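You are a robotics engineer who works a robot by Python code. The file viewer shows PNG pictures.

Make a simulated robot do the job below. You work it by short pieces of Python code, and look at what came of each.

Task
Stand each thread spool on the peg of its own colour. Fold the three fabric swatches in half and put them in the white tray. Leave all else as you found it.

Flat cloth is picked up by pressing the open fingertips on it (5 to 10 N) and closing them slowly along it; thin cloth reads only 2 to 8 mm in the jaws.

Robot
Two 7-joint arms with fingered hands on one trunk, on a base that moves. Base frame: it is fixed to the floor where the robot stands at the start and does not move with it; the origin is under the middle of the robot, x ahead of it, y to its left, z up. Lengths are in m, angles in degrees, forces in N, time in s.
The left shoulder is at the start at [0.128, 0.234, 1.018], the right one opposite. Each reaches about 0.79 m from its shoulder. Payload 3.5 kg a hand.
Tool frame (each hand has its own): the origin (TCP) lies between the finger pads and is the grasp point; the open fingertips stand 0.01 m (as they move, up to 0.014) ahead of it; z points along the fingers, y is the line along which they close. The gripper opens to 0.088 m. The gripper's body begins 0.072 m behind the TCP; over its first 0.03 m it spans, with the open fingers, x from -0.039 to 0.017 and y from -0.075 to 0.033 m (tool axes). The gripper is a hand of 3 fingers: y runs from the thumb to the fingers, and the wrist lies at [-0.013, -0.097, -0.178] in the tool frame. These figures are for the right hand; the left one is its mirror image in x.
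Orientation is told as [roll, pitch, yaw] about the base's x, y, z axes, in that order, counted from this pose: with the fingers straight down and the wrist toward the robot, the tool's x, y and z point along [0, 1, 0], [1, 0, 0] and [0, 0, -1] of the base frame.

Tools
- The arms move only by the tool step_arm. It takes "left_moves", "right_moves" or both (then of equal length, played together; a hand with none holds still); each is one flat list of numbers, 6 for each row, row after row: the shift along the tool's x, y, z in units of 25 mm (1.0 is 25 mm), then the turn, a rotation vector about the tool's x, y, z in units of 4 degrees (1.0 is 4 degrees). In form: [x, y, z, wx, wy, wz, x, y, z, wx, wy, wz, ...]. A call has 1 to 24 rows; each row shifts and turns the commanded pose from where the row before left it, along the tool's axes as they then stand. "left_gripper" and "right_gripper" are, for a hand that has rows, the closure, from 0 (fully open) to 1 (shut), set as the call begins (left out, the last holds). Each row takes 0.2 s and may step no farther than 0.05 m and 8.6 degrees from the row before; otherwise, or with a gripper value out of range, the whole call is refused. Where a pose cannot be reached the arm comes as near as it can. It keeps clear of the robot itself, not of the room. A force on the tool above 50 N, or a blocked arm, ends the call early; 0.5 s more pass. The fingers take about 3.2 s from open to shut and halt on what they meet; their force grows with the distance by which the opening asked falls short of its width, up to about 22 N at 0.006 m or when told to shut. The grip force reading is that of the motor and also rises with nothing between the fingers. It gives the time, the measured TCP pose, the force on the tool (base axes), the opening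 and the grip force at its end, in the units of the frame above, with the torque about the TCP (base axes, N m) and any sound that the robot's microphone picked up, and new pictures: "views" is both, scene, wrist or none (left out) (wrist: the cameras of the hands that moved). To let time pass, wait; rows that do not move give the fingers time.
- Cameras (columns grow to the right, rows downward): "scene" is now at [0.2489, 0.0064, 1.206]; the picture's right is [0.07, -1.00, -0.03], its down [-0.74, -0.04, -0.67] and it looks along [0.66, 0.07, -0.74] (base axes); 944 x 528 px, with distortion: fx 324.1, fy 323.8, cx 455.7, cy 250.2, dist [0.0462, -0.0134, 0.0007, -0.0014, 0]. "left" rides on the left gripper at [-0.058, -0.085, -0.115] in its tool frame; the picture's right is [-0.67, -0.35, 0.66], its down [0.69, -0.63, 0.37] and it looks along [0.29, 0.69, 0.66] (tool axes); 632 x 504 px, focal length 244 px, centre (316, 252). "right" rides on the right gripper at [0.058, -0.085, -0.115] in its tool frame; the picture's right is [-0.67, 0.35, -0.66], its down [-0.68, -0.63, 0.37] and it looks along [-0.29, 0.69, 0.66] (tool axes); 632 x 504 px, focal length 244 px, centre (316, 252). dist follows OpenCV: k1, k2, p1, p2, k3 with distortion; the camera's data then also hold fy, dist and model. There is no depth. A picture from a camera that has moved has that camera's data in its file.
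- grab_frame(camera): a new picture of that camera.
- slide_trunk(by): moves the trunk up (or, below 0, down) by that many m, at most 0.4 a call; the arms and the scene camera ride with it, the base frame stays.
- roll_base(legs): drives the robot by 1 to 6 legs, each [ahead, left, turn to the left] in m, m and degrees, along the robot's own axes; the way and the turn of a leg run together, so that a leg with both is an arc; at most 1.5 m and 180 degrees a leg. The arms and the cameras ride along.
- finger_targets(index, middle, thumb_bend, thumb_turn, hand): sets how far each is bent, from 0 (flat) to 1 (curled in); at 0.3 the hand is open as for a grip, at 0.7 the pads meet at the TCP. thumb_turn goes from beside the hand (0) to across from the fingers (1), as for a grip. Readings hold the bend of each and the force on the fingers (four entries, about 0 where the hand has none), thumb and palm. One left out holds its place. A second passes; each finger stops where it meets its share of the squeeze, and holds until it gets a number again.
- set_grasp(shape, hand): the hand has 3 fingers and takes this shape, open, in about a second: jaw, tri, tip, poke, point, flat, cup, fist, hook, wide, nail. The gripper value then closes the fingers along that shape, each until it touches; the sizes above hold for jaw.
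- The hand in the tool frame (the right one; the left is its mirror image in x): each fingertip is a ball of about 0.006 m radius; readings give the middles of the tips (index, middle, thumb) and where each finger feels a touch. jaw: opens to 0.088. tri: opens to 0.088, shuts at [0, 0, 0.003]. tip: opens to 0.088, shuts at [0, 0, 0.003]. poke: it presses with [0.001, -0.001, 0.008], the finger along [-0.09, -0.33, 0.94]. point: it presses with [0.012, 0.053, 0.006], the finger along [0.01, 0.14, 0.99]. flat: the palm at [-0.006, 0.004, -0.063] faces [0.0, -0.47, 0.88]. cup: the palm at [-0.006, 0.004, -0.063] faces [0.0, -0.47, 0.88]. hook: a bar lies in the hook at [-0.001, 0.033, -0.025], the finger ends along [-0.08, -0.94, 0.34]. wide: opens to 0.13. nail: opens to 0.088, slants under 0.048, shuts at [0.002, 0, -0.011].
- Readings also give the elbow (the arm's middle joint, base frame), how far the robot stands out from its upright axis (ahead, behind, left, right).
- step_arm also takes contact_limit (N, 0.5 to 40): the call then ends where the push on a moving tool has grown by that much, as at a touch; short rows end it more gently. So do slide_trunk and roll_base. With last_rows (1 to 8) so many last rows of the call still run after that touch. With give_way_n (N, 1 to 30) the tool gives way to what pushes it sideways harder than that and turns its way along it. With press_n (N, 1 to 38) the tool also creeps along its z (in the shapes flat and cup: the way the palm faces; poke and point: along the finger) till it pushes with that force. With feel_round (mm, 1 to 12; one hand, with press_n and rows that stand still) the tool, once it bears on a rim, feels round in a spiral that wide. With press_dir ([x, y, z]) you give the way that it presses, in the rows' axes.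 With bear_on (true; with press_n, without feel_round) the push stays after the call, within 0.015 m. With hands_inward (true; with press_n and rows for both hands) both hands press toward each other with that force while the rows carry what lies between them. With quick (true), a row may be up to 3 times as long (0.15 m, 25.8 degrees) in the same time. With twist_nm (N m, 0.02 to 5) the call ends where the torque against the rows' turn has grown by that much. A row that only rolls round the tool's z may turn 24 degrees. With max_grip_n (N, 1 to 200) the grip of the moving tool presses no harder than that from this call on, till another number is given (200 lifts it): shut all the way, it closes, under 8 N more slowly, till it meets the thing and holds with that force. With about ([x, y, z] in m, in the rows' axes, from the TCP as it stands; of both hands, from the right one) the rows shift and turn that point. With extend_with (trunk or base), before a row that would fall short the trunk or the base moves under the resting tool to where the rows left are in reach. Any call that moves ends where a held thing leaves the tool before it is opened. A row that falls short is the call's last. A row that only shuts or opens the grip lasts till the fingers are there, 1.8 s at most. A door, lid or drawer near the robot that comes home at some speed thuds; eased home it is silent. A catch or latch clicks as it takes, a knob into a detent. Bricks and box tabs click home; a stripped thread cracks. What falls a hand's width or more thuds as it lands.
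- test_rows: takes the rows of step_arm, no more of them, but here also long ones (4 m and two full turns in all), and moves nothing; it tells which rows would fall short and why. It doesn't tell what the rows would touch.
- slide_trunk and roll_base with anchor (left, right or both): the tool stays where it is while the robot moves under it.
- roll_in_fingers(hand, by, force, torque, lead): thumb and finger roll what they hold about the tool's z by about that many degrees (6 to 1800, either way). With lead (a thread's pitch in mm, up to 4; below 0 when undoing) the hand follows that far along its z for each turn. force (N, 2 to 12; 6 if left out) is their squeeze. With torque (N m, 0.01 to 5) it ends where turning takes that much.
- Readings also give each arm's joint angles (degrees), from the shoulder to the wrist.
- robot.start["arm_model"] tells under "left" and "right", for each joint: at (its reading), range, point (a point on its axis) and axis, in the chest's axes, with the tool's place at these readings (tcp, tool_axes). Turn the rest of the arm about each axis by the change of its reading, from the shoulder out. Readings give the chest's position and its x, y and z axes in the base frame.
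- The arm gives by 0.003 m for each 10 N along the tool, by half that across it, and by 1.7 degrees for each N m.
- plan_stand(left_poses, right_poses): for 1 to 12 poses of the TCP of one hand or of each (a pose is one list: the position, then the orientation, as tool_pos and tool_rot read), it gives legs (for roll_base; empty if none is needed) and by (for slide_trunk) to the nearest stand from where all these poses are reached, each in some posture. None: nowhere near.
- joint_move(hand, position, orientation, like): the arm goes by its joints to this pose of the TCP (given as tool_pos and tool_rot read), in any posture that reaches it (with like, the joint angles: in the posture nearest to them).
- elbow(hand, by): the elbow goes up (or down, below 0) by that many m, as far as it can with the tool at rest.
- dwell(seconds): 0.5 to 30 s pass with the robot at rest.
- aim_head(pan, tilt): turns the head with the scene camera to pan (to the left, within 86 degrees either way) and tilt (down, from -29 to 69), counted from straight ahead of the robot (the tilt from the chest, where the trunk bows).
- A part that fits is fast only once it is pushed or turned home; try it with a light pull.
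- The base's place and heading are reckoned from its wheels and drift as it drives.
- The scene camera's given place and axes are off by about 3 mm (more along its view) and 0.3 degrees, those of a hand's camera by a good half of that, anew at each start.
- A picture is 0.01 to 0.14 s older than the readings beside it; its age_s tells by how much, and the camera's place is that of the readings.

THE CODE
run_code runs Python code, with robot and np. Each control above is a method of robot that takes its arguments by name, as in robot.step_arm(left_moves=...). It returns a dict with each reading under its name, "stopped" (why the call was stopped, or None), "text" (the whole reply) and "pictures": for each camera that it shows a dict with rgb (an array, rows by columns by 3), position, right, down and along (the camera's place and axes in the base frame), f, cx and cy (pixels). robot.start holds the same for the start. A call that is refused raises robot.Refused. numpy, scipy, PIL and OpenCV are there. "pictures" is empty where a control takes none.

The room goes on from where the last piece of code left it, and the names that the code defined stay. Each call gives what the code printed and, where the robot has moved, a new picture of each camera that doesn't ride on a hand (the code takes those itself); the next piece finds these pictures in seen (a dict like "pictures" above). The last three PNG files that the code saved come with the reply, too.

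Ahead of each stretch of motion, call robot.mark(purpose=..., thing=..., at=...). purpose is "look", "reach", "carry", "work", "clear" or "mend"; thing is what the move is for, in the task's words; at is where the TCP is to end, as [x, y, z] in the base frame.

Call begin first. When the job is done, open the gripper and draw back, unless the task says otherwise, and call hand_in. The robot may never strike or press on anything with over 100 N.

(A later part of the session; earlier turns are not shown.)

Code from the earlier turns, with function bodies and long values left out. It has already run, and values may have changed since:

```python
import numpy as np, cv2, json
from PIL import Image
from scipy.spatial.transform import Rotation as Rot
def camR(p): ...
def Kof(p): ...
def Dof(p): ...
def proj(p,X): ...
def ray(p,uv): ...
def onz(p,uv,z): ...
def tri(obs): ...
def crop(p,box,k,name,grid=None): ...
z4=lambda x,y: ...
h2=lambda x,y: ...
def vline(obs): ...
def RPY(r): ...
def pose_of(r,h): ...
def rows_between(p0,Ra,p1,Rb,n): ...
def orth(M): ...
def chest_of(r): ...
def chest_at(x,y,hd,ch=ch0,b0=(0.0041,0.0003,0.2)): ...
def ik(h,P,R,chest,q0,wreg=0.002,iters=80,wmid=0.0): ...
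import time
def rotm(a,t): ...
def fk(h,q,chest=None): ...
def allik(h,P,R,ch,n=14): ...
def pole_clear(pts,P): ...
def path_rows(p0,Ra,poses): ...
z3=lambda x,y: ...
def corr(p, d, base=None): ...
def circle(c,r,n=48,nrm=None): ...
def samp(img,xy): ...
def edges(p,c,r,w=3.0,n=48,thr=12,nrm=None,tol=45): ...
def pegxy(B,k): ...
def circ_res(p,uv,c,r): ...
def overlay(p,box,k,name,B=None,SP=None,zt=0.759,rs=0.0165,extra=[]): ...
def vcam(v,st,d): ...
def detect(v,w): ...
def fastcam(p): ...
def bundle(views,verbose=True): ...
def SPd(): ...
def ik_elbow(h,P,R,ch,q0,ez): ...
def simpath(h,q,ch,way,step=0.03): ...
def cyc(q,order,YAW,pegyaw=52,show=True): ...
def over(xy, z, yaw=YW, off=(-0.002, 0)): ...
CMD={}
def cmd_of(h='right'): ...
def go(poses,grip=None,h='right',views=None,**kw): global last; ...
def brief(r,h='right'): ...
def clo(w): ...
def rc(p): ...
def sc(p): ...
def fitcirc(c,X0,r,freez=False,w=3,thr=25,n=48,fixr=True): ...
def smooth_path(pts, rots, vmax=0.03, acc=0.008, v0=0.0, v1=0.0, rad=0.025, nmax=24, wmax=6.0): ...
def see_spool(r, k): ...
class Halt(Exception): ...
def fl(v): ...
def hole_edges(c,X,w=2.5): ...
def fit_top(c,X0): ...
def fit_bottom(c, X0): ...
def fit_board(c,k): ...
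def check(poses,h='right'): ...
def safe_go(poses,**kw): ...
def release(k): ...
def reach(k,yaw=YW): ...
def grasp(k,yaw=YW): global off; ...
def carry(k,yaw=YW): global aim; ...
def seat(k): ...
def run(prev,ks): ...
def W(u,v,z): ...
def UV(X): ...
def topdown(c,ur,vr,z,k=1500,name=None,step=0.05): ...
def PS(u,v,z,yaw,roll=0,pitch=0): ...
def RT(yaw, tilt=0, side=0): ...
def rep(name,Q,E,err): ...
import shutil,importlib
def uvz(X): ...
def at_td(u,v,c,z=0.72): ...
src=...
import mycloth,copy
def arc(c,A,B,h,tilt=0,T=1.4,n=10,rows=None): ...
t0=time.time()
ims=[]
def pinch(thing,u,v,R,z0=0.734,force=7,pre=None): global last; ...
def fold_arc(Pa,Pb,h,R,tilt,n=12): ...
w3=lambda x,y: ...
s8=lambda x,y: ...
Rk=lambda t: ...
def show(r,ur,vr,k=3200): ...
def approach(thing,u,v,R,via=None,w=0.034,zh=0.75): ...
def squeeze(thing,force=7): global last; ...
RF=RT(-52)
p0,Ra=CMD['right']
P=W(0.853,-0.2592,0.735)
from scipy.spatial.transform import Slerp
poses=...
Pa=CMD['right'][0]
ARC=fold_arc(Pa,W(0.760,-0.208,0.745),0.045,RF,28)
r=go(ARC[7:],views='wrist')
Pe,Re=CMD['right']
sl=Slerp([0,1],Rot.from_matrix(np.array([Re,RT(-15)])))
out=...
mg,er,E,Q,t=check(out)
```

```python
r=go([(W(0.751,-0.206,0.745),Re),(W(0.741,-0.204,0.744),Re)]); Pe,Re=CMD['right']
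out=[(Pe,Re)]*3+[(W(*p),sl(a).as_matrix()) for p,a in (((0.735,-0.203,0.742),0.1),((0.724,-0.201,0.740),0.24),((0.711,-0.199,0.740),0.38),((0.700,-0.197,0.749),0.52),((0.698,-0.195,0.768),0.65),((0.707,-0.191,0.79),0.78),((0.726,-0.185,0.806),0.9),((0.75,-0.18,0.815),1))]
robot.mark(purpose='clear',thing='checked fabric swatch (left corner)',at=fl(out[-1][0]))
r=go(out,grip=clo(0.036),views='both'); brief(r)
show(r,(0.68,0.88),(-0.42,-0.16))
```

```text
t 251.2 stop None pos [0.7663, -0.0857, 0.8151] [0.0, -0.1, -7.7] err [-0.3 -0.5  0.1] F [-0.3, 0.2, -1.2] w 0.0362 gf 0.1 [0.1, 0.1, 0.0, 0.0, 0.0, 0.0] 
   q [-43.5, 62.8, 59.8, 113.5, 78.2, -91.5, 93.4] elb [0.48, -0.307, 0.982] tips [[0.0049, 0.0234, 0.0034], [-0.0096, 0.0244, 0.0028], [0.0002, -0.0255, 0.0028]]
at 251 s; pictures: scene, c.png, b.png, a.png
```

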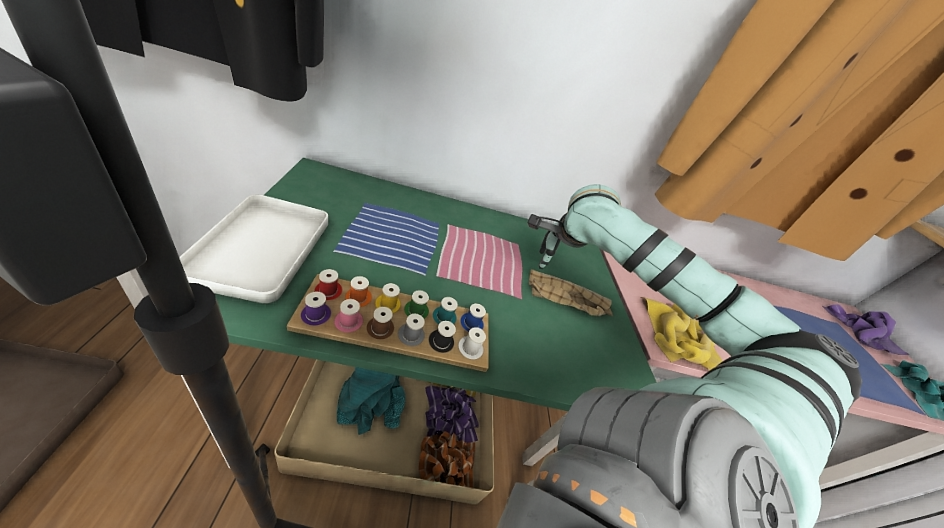

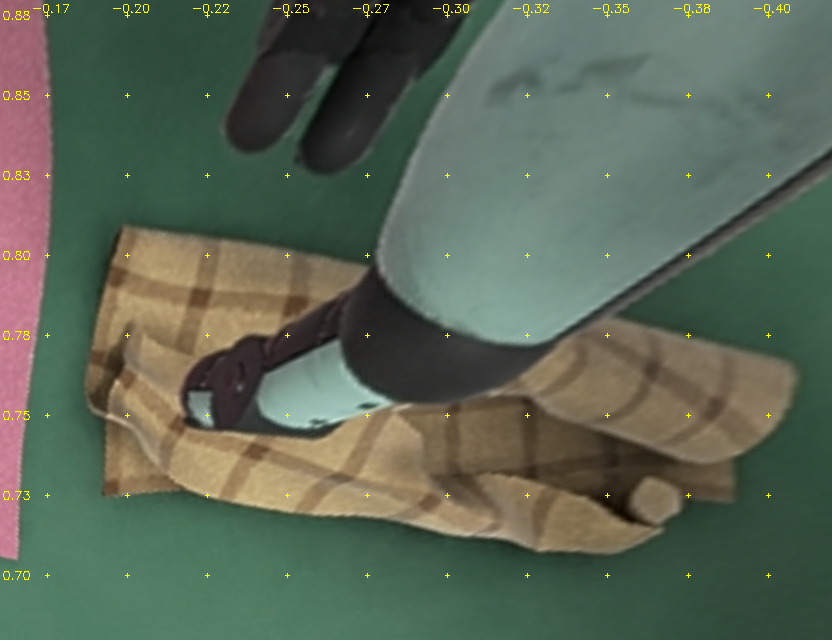

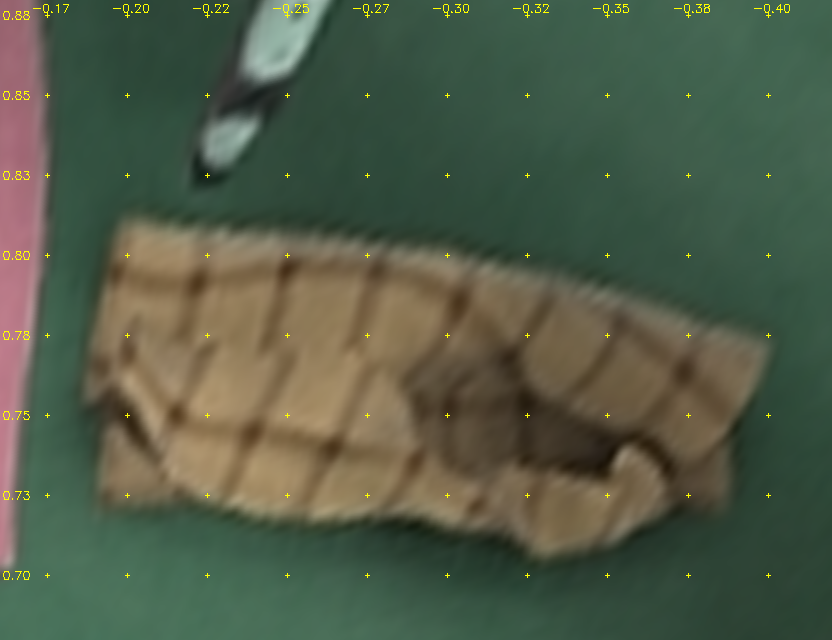

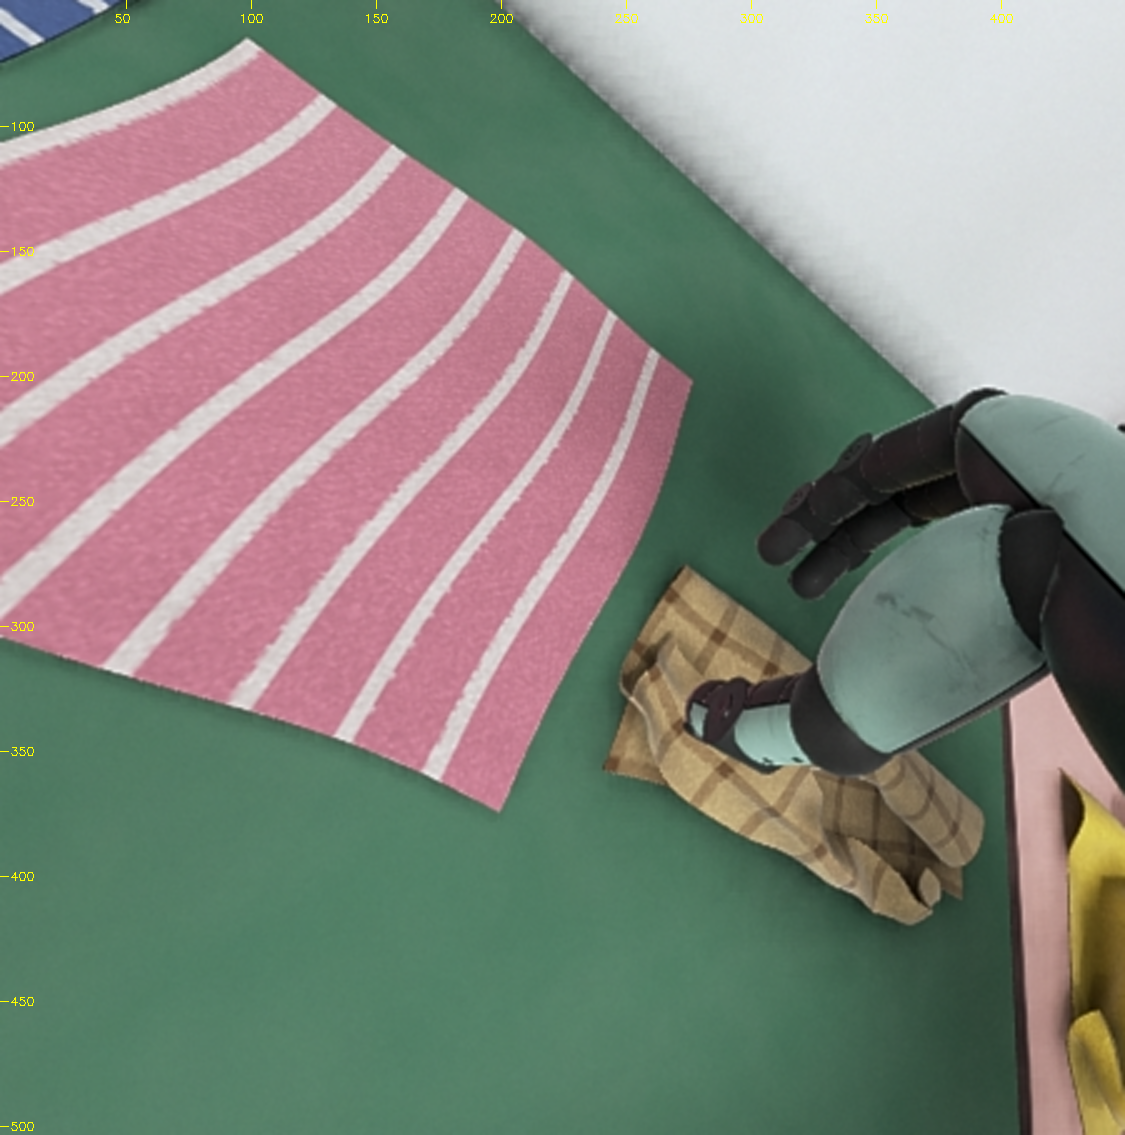

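```python
R22=r['pictures']['right']; S22=r['pictures']['scene']
crop(R22,(230,260,410,430),7,'a.png',20); crop(S22,(520,255,625,330),12,'b.png',10);
```

```text
at 251 s; pictures: a.png, b.png
```

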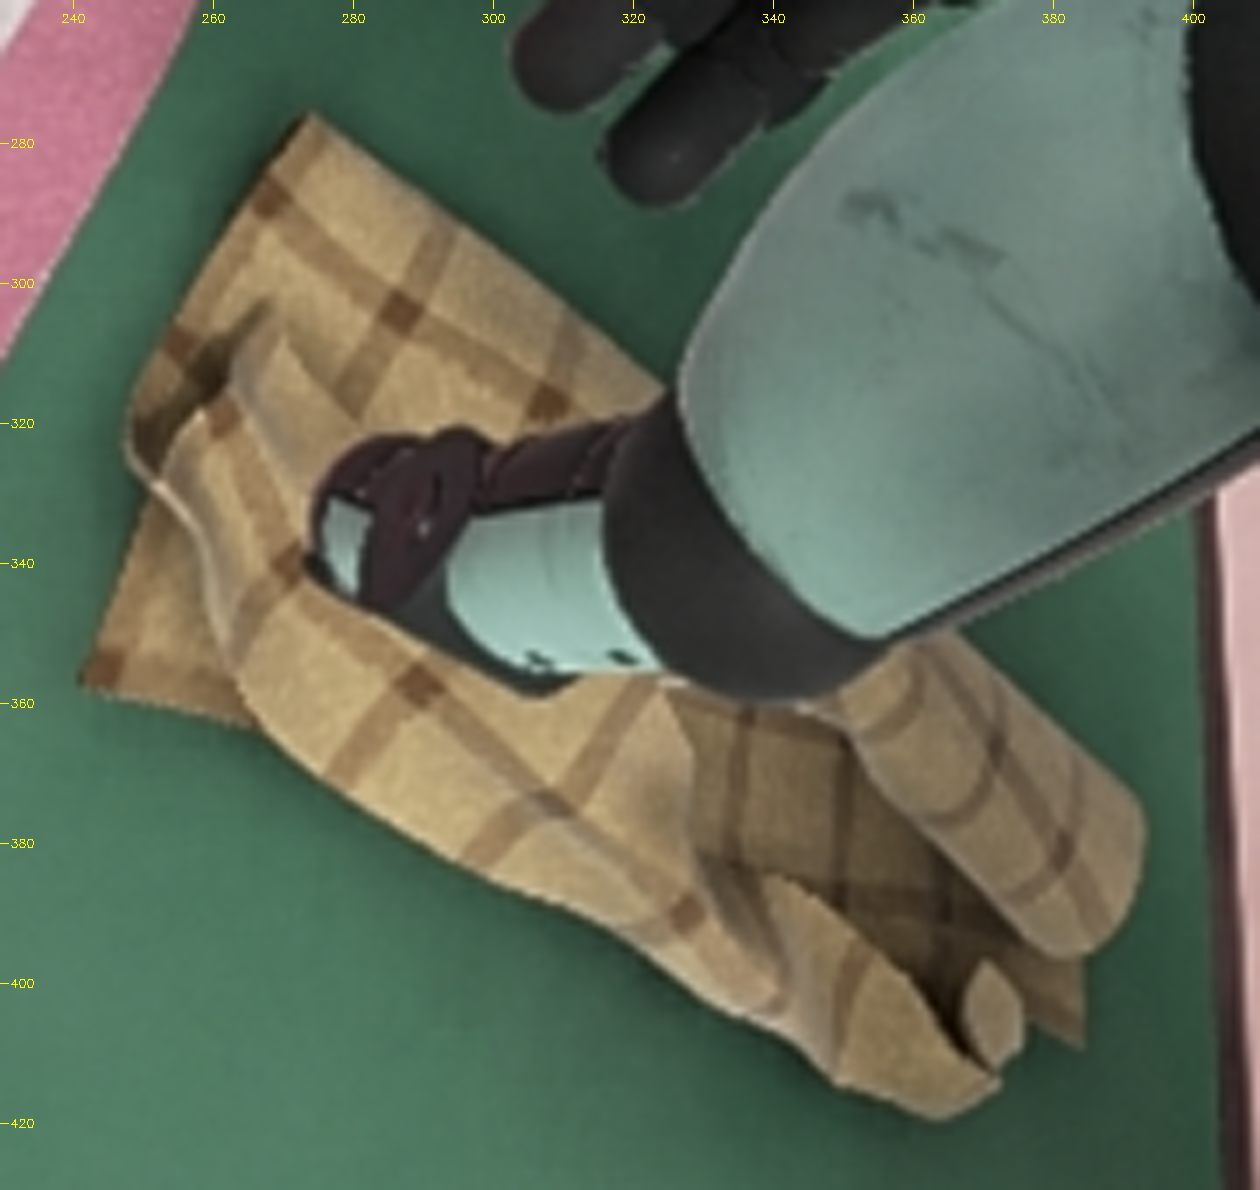

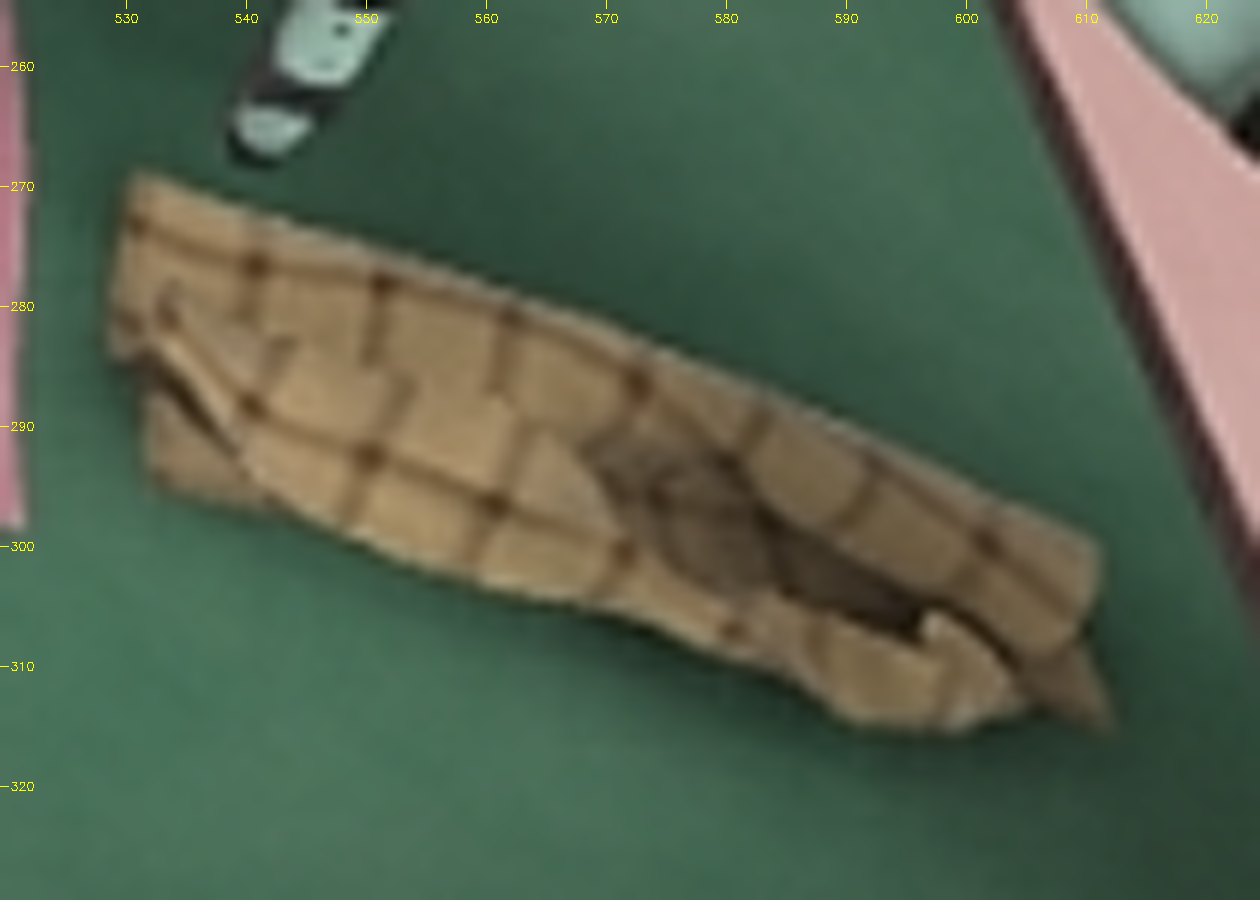

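```python
w7=lambda x,y:(230+x/7-.5,260+y/7-.5); s12=lambda x,y:(520+x/12-.5,255+y/12-.5)
for name,a,b in (('fold L',(310,115),(142,175)),('A0',(268,200),(135,222)),('A1',(400,315),(255,265)),('A2',(547,405),(380,288)),('B0',(178,342),(130,325)),('h0',(220,420),(168,318)),('h1',(292,568),(250,408)),('h2',(420,685),(370,458)),('h3',(550,803),(495,505)),('h4',(688,913),(622,552)),('h5',(775,1000),(735,628)),('roll7',(1060,855),(985,542)),('roll6',(995,745),(870,465)),('tip',(985,960),(930,615)),('NL',(80,685),(155,492)),('NR',(1085,1047),(1113,727))):
    X,res=tri([(rc(R22),w7(*a)),(sc(S22),s12(*b))]); print(name,uvz(X),res)
R22b=robot.grab_frame(camera='right')['pictures']['right']; print(np.abs(R22b['rgb'].astype(float)-R22['rgb'])[260:430,230:410].mean())
```

```text
fold L [ 0.8074 -0.1973  0.7248] [array([0.2, 0.1]), array([-0.1, -0. ])]
A0 [ 0.7913 -0.1941  0.7258] [array([-0.3, -0.1]), array([0.1, 0. ])]
A1 [ 0.7824 -0.2168  0.7303] [array([-0.5, -0.1]), array([ 0.2, -0. ])]
A2 [ 0.7762 -0.2391  0.7381] [array([-0.9, -0.1]), array([ 0.4, -0.1])]
B0 [ 0.7707 -0.1933  0.7166] [array([0.9, 0.4]), array([-0.4, -0. ])]
h0 [ 0.7569 -0.1937  0.7333] [array([-0.3, -0.1]), array([0.1, 0. ])]
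h1 [ 0.7457 -0.2128  0.7262] [array([-0.7, -0.2]), array([ 0.3, -0. ])]
h2 [ 0.7371 -0.2346  0.729 ] [array([-0.5, -0.1]), array([ 0.2, -0. ])]
h3 [ 0.728  -0.2561  0.7335] [array([-0.4, -0. ]), array([ 0.2, -0. ])]
h4 [ 0.7199 -0.2784  0.7378] [array([-1., -0.]), array([ 0.4, -0.2])]
h5 [ 0.7143 -0.3033  0.7311] [array([-0.8,  0. ]), array([ 0.3, -0.2])]
roll7 [ 0.7456 -0.3581  0.7393] [array([-0.4,  0.1]), array([ 0.2, -0.1])]
roll6 [ 0.7562 -0.3356  0.7426] [array([-0.9,  0.2]), array([ 0.4, -0.3])]
tip [ 0.7277 -0.3449  0.7343] [array([-1. ,  0.1]), array([ 0.4, -0.3])]
NL [ 0.7263 -0.1945  0.7167] [array([-0.1, -0. ]), array([0., 0.])]
NR [ 0.7233 -0.389   0.7213] [array([-0.7,  0.1]), array([ 0.3, -0.2])]
0.8618409586056645
at 251 s; pictures: none, as the robot has not moved
```

```python
s2=src.replace("th=0.003,seed=0):","th=0.003,seed=0,ks=40000.,kd=1.0,damp=3.0):\n        s.ks=ks; s.kdiag=kd; s.damp=damp; s.balls=None")
i0=s2.index("    def step(s,target"); i1=s2.index("    def settle(")
s2=s2[:i0]+'''    def step(s,target=None,dt=0.001):
        if s.k%8==0: s.pairs()
        if s.k==0 and not hasattr(s,'D'):
            a=np.concatenate([g[0] for g in s.G]); b=np.concatenate([g[1] for g in s.G]); s.L0=np.concatenate(s.L); s.D=np.zeros((len(a),len(s.x))); s.D[np.arange(len(a)),a]=-1; s.D[np.arange(len(a)),b]=1
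            s.K=np.concatenate([np.full(len(l),s.ks*(s.kdiag if i>3 else 1)) for i,l in enumerate(s.L)])
        s.k+=1; x=s.x; v=s.v
        d=s.D@x; l=np.sqrt((d*d).sum(1)); e=d/l[:,None]; f=s.K*((l-s.L0)+0.002*((s.D@v)*e).sum(1))
        v=v+dt*(-s.D.T@(f[:,None]*e)-s.Q@(x+0.01*v)-s.damp*v); v[:,2]-=9.81*dt; w=np.ones(len(x))
        if len(s.held): v[s.held]=(target-x[s.held])/dt; w[s.held]=0
        con=None
        if len(s.pi):
            S=s.S[s.pi]; T=s.T[s.pj]; P=0.5*(x[S[:,0]]+x[S[:,1]]); a,b,c=x[T[:,0]],x[T[:,1]],x[T[:,2]]
            e1=b-a;e2=c-a; nrm=e1[:,[1,2,0]]*e2[:,[2,0,1]]-e1[:,[2,0,1]]*e2[:,[1,2,0]]; nrm*=(s.sg/(np.sqrt((nrm*nrm).sum(1))+1e-12))[:,None]
            pen=s.th-((P-a)*nrm).sum(1); B=s.bary(P,a,b,c); m=(pen>0)&(pen<2*s.th)&(B.min(1)>-0.02)
            if m.any():
                n=m.sum(); J=np.zeros((n,len(x))); r=np.arange(n)
                for k in range(2): J[r,S[m,k]]+=0.5
                for k in range(3): J[r,T[m,k]]-=B[m,k]
                JW=J*w; sc=1/(np.abs(JW@J.T).sum(1)+1e-9); nrm=nrm[m]; vt=np.minimum(pen[m]*20,0.03); lam=np.zeros((n,3)); con=1
        fm=np.nonzero((x[:,2]<=1e-5)&(w>0))[0]; lf=np.zeros((len(fm),3))
        for it in range(4 if con else 1):
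            if con:
                rel=J@v; new=lam-sc[:,None]*(rel-vt[:,None]*nrm); ln=np.maximum((new*nrm).sum(1),0); t=new-(new*nrm).sum(1)[:,None]*nrm
                new=ln[:,None]*nrm+t*np.minimum(1,s.muc*ln/(np.sqrt((t*t).sum(1))+1e-12))[:,None]; v+=JW.T@(new-lam); lam=new
            if len(fm):
                new=lf-v[fm]; new[:,2]=np.maximum(new[:,2],0); new[:,:2]*=np.minimum(1,s.mu*new[:,2]/(np.hypot(new[:,0],new[:,1])+1e-12))[:,None]; v[fm]+=new-lf; lf=new
        x=x+dt*v; lo=x[:,2]<0; x[lo,2]=0; v[lo,2]=0; s.x=x; s.v=v
    def pleat(s,apex,nb,R=np.eye(3),up=0.014,pull=0.25):
        # lift the apex vertices and draw their neighbours in, then hold only what is listed in apex
        ix=np.array(list(apex)+list(nb),int); x0=s.x[ix].copy(); c=s.x[list(apex)].mean(0); x1=x0.copy(); x1[:len(apex),2]+=up
        if len(nb): x1[len(apex):,:2]+=pull*(c[:2]-x0[len(apex):,:2])
        s.held=ix
        for t in np.linspace(0,1,250): s.step(x0+(x1-x0)*np.c_[[t]*len(ix),[t]*len(ix),[t**0.5]*len(ix)])
        s.P=np.r_[c[:2],0.008]; s.R=np.eye(3); s.keep(apex)
    def keep(s,ix): s.held=np.array(ix,int); s.loc=(s.x[s.held]-s.P)@s.R
'''+s2[i1:]
open('mycloth.py','w').write(s2); importlib.reload(mycloth); from mycloth import Cloth
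I=lambda row,col:(8-row)*9+(8-col)     # row 0 far edge, col 0 left edge
def arc3(c,B,h,tilt=0,T=1.6,n=12,z1=0.02,yaw=0):
    A=c.P.copy(); B=np.r_[B[:2],z1]; d=np.r_[(B-A)[:2],0]; d/=np.linalg.norm(d); ax=np.cross([0,0,1],d); R0=c.R.copy()
    for i in range(1,n+1):
        t=i/n; t=0.5*t+0.5*(3*t*t-2*t**3); s=(1-np.cos(np.pi*t))/2
        c.move(A+(B-A)*s+[0,0,h*np.sin(np.pi*t)],rotm(ax,np.radians(tilt)*t)@rotm([0,0,1],np.radians(yaw)*t)@R0,T/n)
    c.move(c.P,t=0.15)
t0=time.time(); ims=[]
for kw in (dict(bl=0.014,flip=False),dict(bl=0.014,flip=True),dict(bl=0.014,flip=False,ks=10000.,kd=0.1),dict(bl=0.011,flip=True,ks=10000.,kd=0.1)):
    c=Cloth(mu=1.0,muc=0.8,**kw); c.pleat([I(1,7),I(0,7)],[]); row=[c.draw()]
    arc3(c,(0.03,0.025),0.058,42); row.append(c.draw()); c.settle(); row.append(c.draw())
    c.pleat([I(1,0),I(1,1)],[I(0,0),I(2,0)]); c.keep([I(1,0),I(1,1),I(0,0)]); arc3(c,(0.02,0.188),0.045,28); row.append(c.draw()); c.settle(0.5); row.append(c.draw())
    print(kw,c.score(),time.time()-t0); ims.append(np.hstack(row))
Image.fromarray(np.vstack(ims)).save('a.png')
```

```text
Traceback (most recent call last):
  File "code63", line 40, in <module>
    open('mycloth.py','w').write(s2); importlib.reload(mycloth); from mycloth import Cloth
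                                      ~~~~~~~~~~~~~~~~^^^^^^^^^
ImportError: module mycloth not in sys.modules
at 251 s; pictures: none, as the robot has not moved
```

```python
ns={}; exec(s2,ns); Cloth=ns['Cloth']
I=lambda row,col:(8-row)*9+(8-col)     # row 0 far edge, col 0 left edge
def arc3(c,B,h,tilt=0,T=1.6,n=12,z1=0.02,yaw=0):
    A=c.P.copy(); B=np.r_[B[:2],z1]; d=np.r_[(B-A)[:2],0]; d/=np.linalg.norm(d); ax=np.cross([0,0,1],d); R0=c.R.copy()
    for i in range(1,n+1):
        t=i/n; t=0.5*t+0.5*(3*t*t-2*t**3); s=(1-np.cos(np.pi*t))/2
        c.move(A+(B-A)*s+[0,0,h*np.sin(np.pi*t)],rotm(ax,np.radians(tilt)*t)@rotm([0,0,1],np.radians(yaw)*t)@R0,T/n)
    c.move(c.P,t=0.15)
t0=time.time(); ims=[]
for kw in (dict(bl=0.014,flip=False),dict(bl=0.014,flip=True),dict(bl=0.014,flip=False,ks=10000.,kd=0.1),dict(bl=0.011,flip=True,ks=10000.,kd=0.1)):
    c=Cloth(mu=1.0,muc=0.8,**kw); c.pleat([I(1,7),I(0,7)],[]); row=[c.draw()]
    arc3(c,(0.03,0.025),0.058,42); row.append(c.draw()); c.settle(); row.append(c.draw())
    c.pleat([I(1,0),I(1,1)],[I(0,0),I(2,0)]); c.keep([I(1,0),I(1,1),I(0,0)]); arc3(c,(0.02,0.188),0.045,28); row.append(c.draw()); c.settle(0.5); row.append(c.draw())
    print(kw,c.score(),time.time()-t0); ims.append(np.hstack(row))
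Image.fromarray(np.vstack(ims)).save('a.png')
import os; print(os.cpu_count())
```

```text
{'bl': 0.014, 'flip': False} mean 24 max 77 area 0.44 h 32 4.3739333152771
{'bl': 0.014, 'flip': True} mean 19 max 53 area 0.44 h 27 8.03804874420166
{'bl': 0.014, 'flip': False, 'ks': 10000.0, 'kd': 0.1} mean 21 max 57 area 0.50 h 19 11.816304683685303
{'bl': 0.011, 'flip': True, 'ks': 10000.0, 'kd': 0.1} mean 22 max 69 area 0.51 h 20 15.829176902770996
2
at 251 s; pictures: a.png
```

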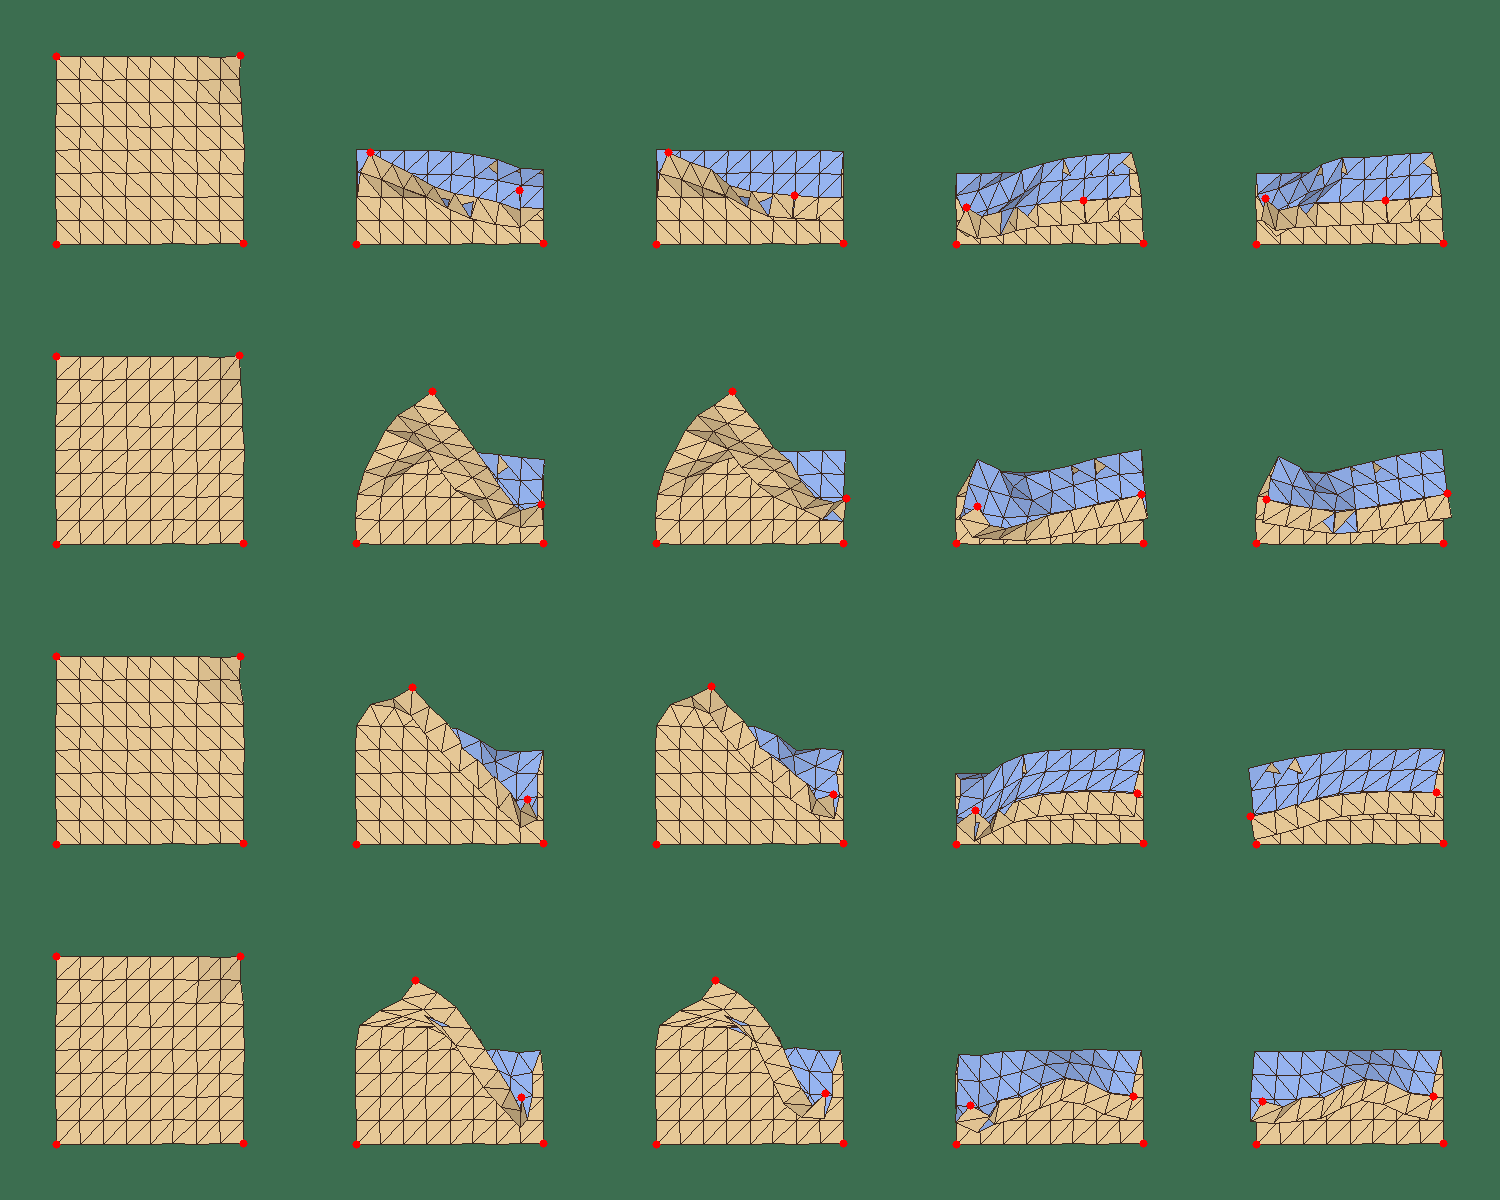

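```python
ENS=[dict(bl=0.014,flip=False),dict(bl=0.02,flip=True),dict(bl=0.02,flip=False,ks=10000.,kd=0.1),dict(bl=0.014,flip=True,ks=10000.,kd=0.1)]
def edgefold(c,col,tilt,h,over=0.0,z1=0.025,depth=1,up=0.016):
    ap=[I(r_,col) for r_ in range(depth+1)]; nb=[I(r_,col+d) for r_ in range(depth+1) for d in (-1,1)]
    c.pleat(ap,nb,up=up); c.keep(ap)
    # wanted end: edge vertex over its twin, edge direction along y
    e=c.x[I(0,col+1)]-c.x[I(0,col-1)]; yaw=-np.degrees(np.arctan2(e[0],-e[1]))
    A=c.P.copy(); tw=c.x[I(8,col)][:2]; Rend=rotm([0,-1,0],np.radians(tilt))@rotm([0,0,1],np.radians(yaw))
    mid=Rend@c.loc.mean(0); B=np.r_[tw+[0.022-over,0]-mid[:2],z1-mid[2]]
    rv=Rot.from_matrix(Rend).as_rotvec(); n=12
    for i in range(1,n+1):
        t=i/n; t=0.5*t+0.5*(3*t*t-2*t**3); s=(1-np.cos(np.pi*t))/2
        c.move(A+(B-A)*s+[0,0,h*np.sin(np.pi*t)],Rot.from_rotvec(rv*t).as_matrix(),1.5/n)
    c.move(c.P,t=0.1); a=c.draw(250); c.settle(0.35); return [a,c.draw(250)]
t0=time.time(); ims=[]
for kw in ENS:
    row=[]
    for tilt in (45,90):
        c=Cloth(mu=1.0,muc=0.8,**kw)
        row+=edgefold(c,7,tilt,0.075)[1:]+edgefold(c,1,tilt,0.075); print(kw,tilt,c.score(),round(time.time()-t0))
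    ims.append(np.hstack(row))
Image.fromarray(np.vstack(ims)).save('a.png')
```

```text
{'bl': 0.014, 'flip': False} 45 mean 33 max 55 area 0.39 h 26 3
{'bl': 0.014, 'flip': False} 90 mean 30 max 64 area 0.38 h 41 6
{'bl': 0.02, 'flip': True} 45 mean 1 max 2 area 0.51 h 5 10
{'bl': 0.02, 'flip': True} 90 mean 1 max 2 area 0.51 h 5 13
{'bl': 0.02, 'flip': False, 'ks': 10000.0, 'kd': 0.1} 45 mean 30 max 74 area 0.50 h 9 16
{'bl': 0.02, 'flip': False, 'ks': 10000.0, 'kd': 0.1} 90 mean 22 max 56 area 0.52 h 8 20
{'bl': 0.014, 'flip': True, 'ks': 10000.0, 'kd': 0.1} 45 mean 19 max 53 area 0.49 h 23 24
{'bl': 0.014, 'flip': True, 'ks': 10000.0, 'kd': 0.1} 90 mean 20 max 62 area 0.51 h 13 28
at 251 s; pictures: a.png
```

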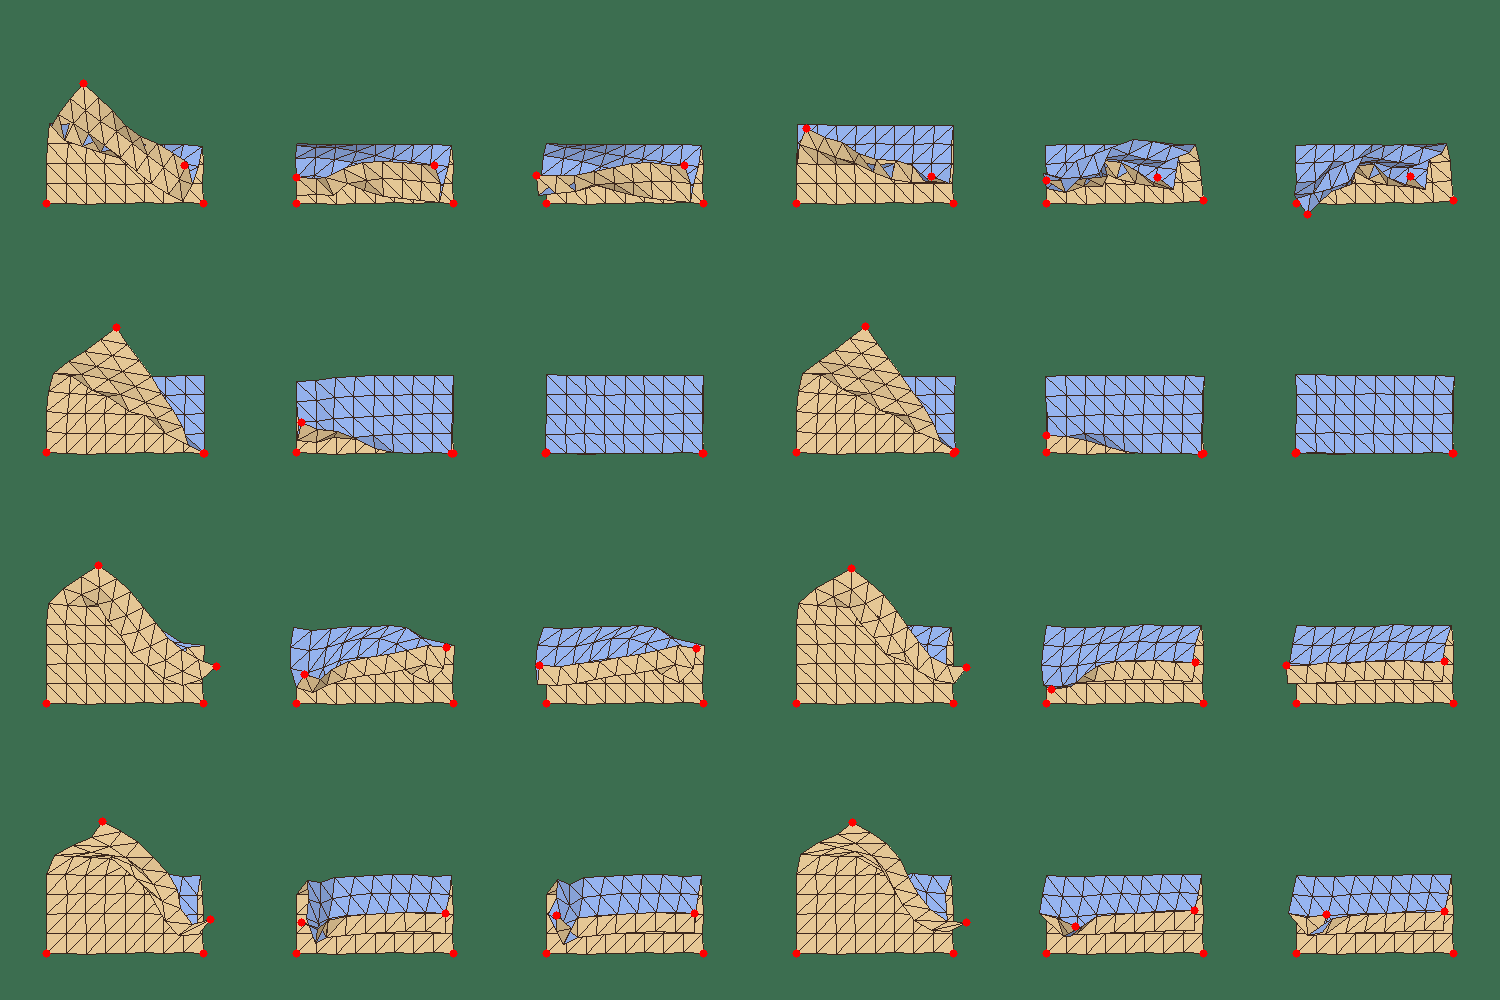

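```python
def glide(c,pts,tilts,ax,T=0.25):
    R0=c.R.copy()
    for P,t in zip(pts,tilts):
        n=max(1,int(np.linalg.norm(np.array(P)-c.P)/0.03+0.5)); A=c.P.copy(); Rs=Slerp([0,1],Rot.from_matrix(np.array([c.R,rotm(ax,np.radians(t))@R0])))
        for i in range(1,n+1): c.move(A+(np.array(P)-A)*i/n,Rs(i/n).as_matrix(),T)
def midlift(c,cols,h,xe,ye,tilt=40,xl=None):
    ap=[I(4,k) for k in cols]; nb=[I(4+d,k) for k in cols for d in (-1,1)]
    c.pleat(ap,nb); c.keep(ap); A=c.P.copy(); xl=A[0] if xl is None else xl; sg=np.sign(xe-xl)
    glide(c,[(xl,ye,h),((xl+xe)/2+sg*0.01,ye,h*0.7),(xe,ye,0.015)],[0,tilt/2,tilt],[0,sg,0],0.2); a=c.draw(250); c.settle(0.35); return [a,c.draw(250)]
t0=time.time(); ims=[]
for kw in ENS:
    row=[]
    for h in (0.10,0.125):
        c=Cloth(mu=1.0,muc=0.8,**kw)
        row+=midlift(c,(7,8),h,0.0,0.0125)[1:]+midlift(c,(0,1),h,0.0,0.1875,xl=0.1); print(kw,h,c.score(),round(time.time()-t0))
    ims.append(np.hstack(row))
Image.fromarray(np.vstack(ims)).save('a.png')
```

```text
{'bl': 0.014, 'flip': False} 0.1 mean 10 max 43 area 0.34 h 40 3
{'bl': 0.014, 'flip': False} 0.125 mean 28 max 62 area 0.29 h 46 6
{'bl': 0.02, 'flip': True} 0.1 mean 4 max 10 area 0.39 h 31 9
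{'bl': 0.02, 'flip': True} 0.125 mean 6 max 21 area 0.23 h 32 13
{'bl': 0.02, 'flip': False, 'ks': 10000.0, 'kd': 0.1} 0.1 mean 44 max 139 area 0.51 h 6 16
{'bl': 0.02, 'flip': False, 'ks': 10000.0, 'kd': 0.1} 0.125 mean 41 max 120 area 0.48 h 8 19
{'bl': 0.014, 'flip': True, 'ks': 10000.0, 'kd': 0.1} 0.1 mean 36 max 120 area 0.49 h 15 22
{'bl': 0.014, 'flip': True, 'ks': 10000.0, 'kd': 0.1} 0.125 mean 32 max 110 area 0.43 h 26 26
at 251 s; pictures: a.png
```

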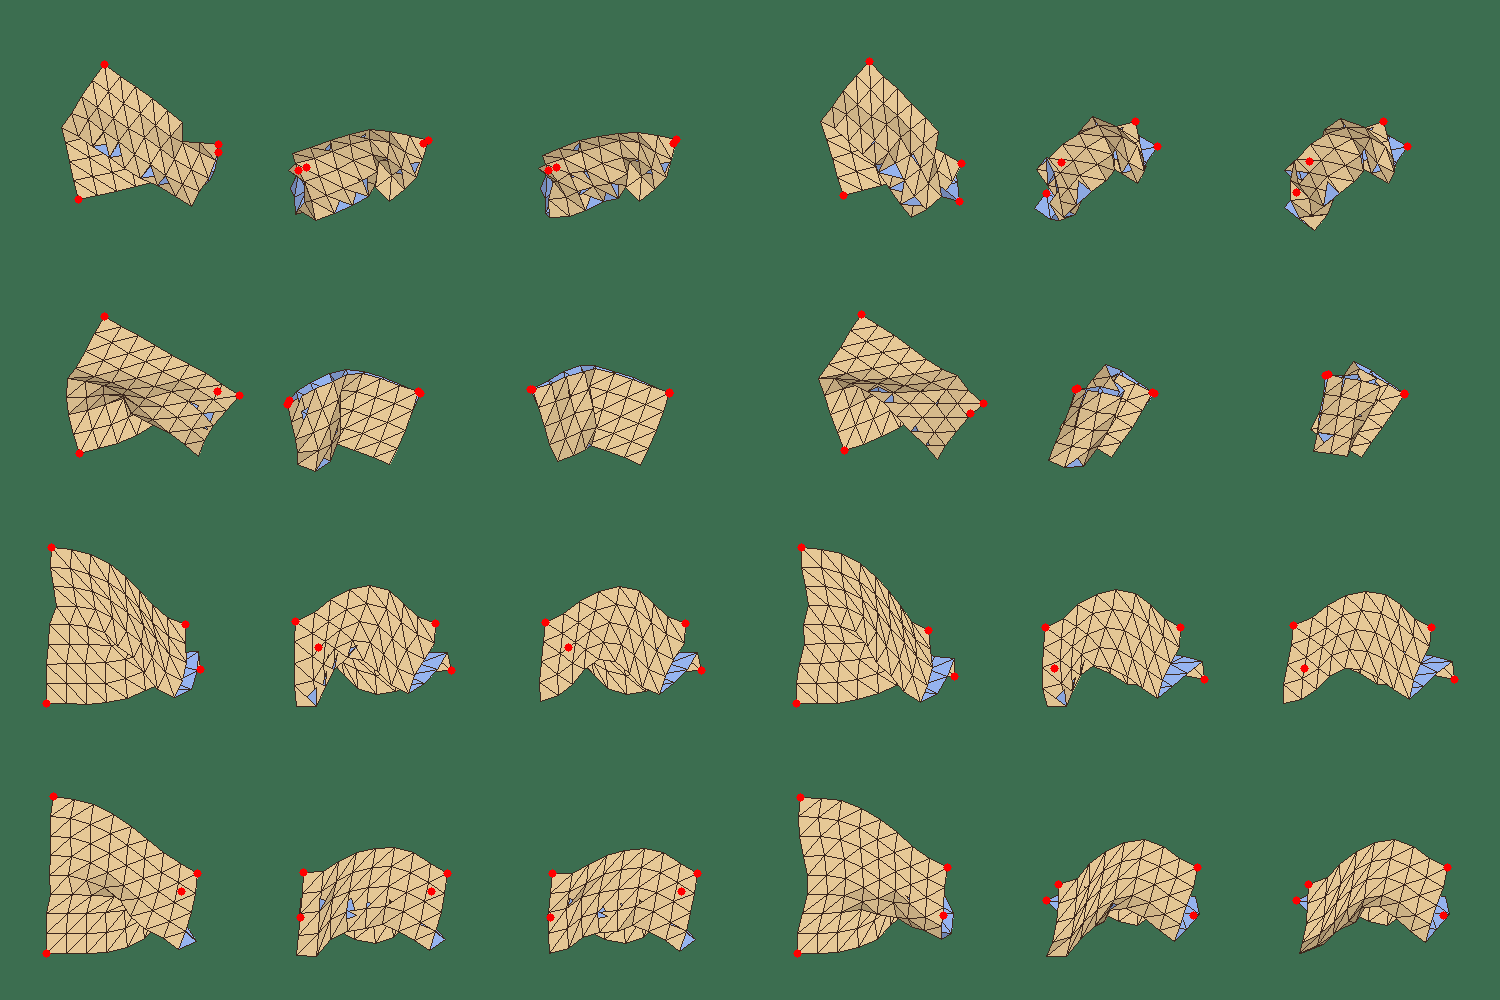

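```python
def folded(**kw):
    c=Cloth(mu=1.0,muc=0.8,**kw); c.step(); X=c.x.reshape(9,9,3).copy()
    for i in range(5,9): X[i,:,0]=2*X[4,:,0]-X[i,:,0]; X[i,:,2]=0.004
    X[4,:,2]=0.002; c.x=X.reshape(-1,3); c.k=8; c.settle(0.15); return c
def bbox(c):
    (cx,cy),(a,b),ang=cv2.minAreaRect((c.x[:,:2]*1000).astype(np.float32)); return 'box %.0fx%.0f'%(max(a,b),min(a,b))
def carry_sim(c,hold,d,H,run,tilt=0,up=0.012,size=220):
    ap=[I(*h) for h in hold]; c.pleat(ap,[],up=up); c.keep(ap); A=c.P.copy(); d=np.array([*d,0.])
    glide(c,[A+[0,0,H+0.02]-d*run*0.6],[0],[1,0,0],0.12); c.move(c.P,t=0.4); hang=c.draw(size,side=True); low=c.x[:,2].min()
    B=c.P.copy(); Hh=B[2]-low
    glide(c,[B-[0,0,low+0.005],B+d*run*0.5-[0,0,low+0.005+Hh*0.42],np.r_[(B+d*run)[:2],0.018]],[0,tilt/2,tilt],np.cross([0,0,-1],d),0.14); c.settle(0.3)
    return [hang,c.draw(size,c=c.x[:,:2].mean(0))]
ENS=[dict(bl=0.013,flip=False),dict(bl=0.013,flip=True),dict(bl=0.018,flip=False)]
VAR={'end mid':([(2,0),(6,0),(2,1),(6,1)],(0,1),0.2,0.19),'fold mid':([(4,4),(3,4),(5,4)],(1,0),0.13,0.1),'fold end':([(4,0),(4,1)],(0.3,0.95),0.21,0.2)}
t0=time.time(); ims=[]
for kw in ENS:
    row=[]; f=folded(**kw)
    for name,(hold,d,H,run_) in VAR.items():
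        c=copy.deepcopy(f); row+=carry_sim(c,hold,d,H,run_); print(kw,name,c.score(),bbox(c),round(time.time()-t0))
    ims.append(np.hstack(row))
Image.fromarray(np.vstack(ims)).save('a.png')
```

```text
{'bl': 0.013, 'flip': False} end mid mean 31 max 60 area 0.41 h 31 box 212x98 3
{'bl': 0.013, 'flip': False} fold mid mean 24 max 59 area 0.26 h 48 box 123x119 6
{'bl': 0.013, 'flip': False} fold end mean 20 max 82 area 0.43 h 28 box 205x104 9
{'bl': 0.013, 'flip': True} end mid mean 8 max 41 area 0.43 h 32 box 200x102 13
{'bl': 0.013, 'flip': True} fold mid mean 18 max 51 area 0.26 h 52 box 113x106 16
{'bl': 0.013, 'flip': True} fold end mean 15 max 49 area 0.30 h 43 box 179x90 20
{'bl': 0.018, 'flip': False} end mid mean 33 max 65 area 0.55 h 23 box 216x126 24
{'bl': 0.018, 'flip': False} fold mid mean 29 max 102 area 0.30 h 39 box 154x108 26
{'bl': 0.018, 'flip': False} fold end mean 15 max 54 area 0.46 h 25 box 212x104 30
at 251 s; pictures: a.png
```

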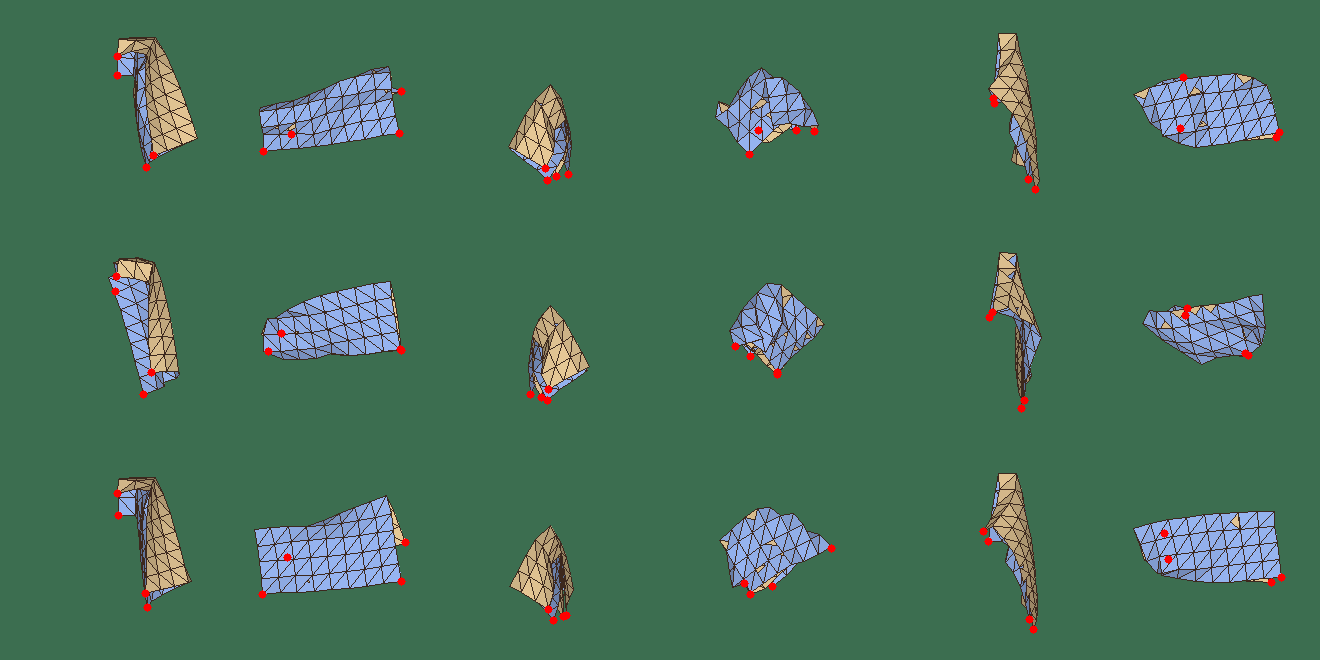

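```python
import inspect, time
s=robot.grab_frame(camera='scene'); w=robot.grab_frame(camera='right')
print(s.keys())
```

```text
dict_keys(['stopped', 'text', 'taken', 'pictures'])
at 251 s; pictures: none, as the robot has not moved
```

```python
rr={'pictures':{'right':w['pictures']['right'],'scene':s['pictures']['scene']}}
topdown(rc(rr['pictures']['right']),(0.66,0.92),(-0.43,-0.14),0.722,3200,'c.png',step=0.025)
Image.fromarray(cv2.resize(rr['pictures']['scene']['rgb'],None,fx=1.6,fy=1.6,interpolation=cv2.INTER_CUBIC)).save('b.png')
Image.fromarray(cv2.resize(rr['pictures']['right']['rgb'],None,fx=2,fy=2,interpolation=cv2.INTER_CUBIC)).save('a.png')
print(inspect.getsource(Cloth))
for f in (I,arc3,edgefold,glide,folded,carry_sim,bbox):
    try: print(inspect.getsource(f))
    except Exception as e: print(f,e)
```

```text
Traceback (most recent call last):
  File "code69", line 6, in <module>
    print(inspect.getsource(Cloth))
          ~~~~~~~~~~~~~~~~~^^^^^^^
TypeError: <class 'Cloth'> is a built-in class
at 251 s; pictures: c.png, b.png, a.png
```

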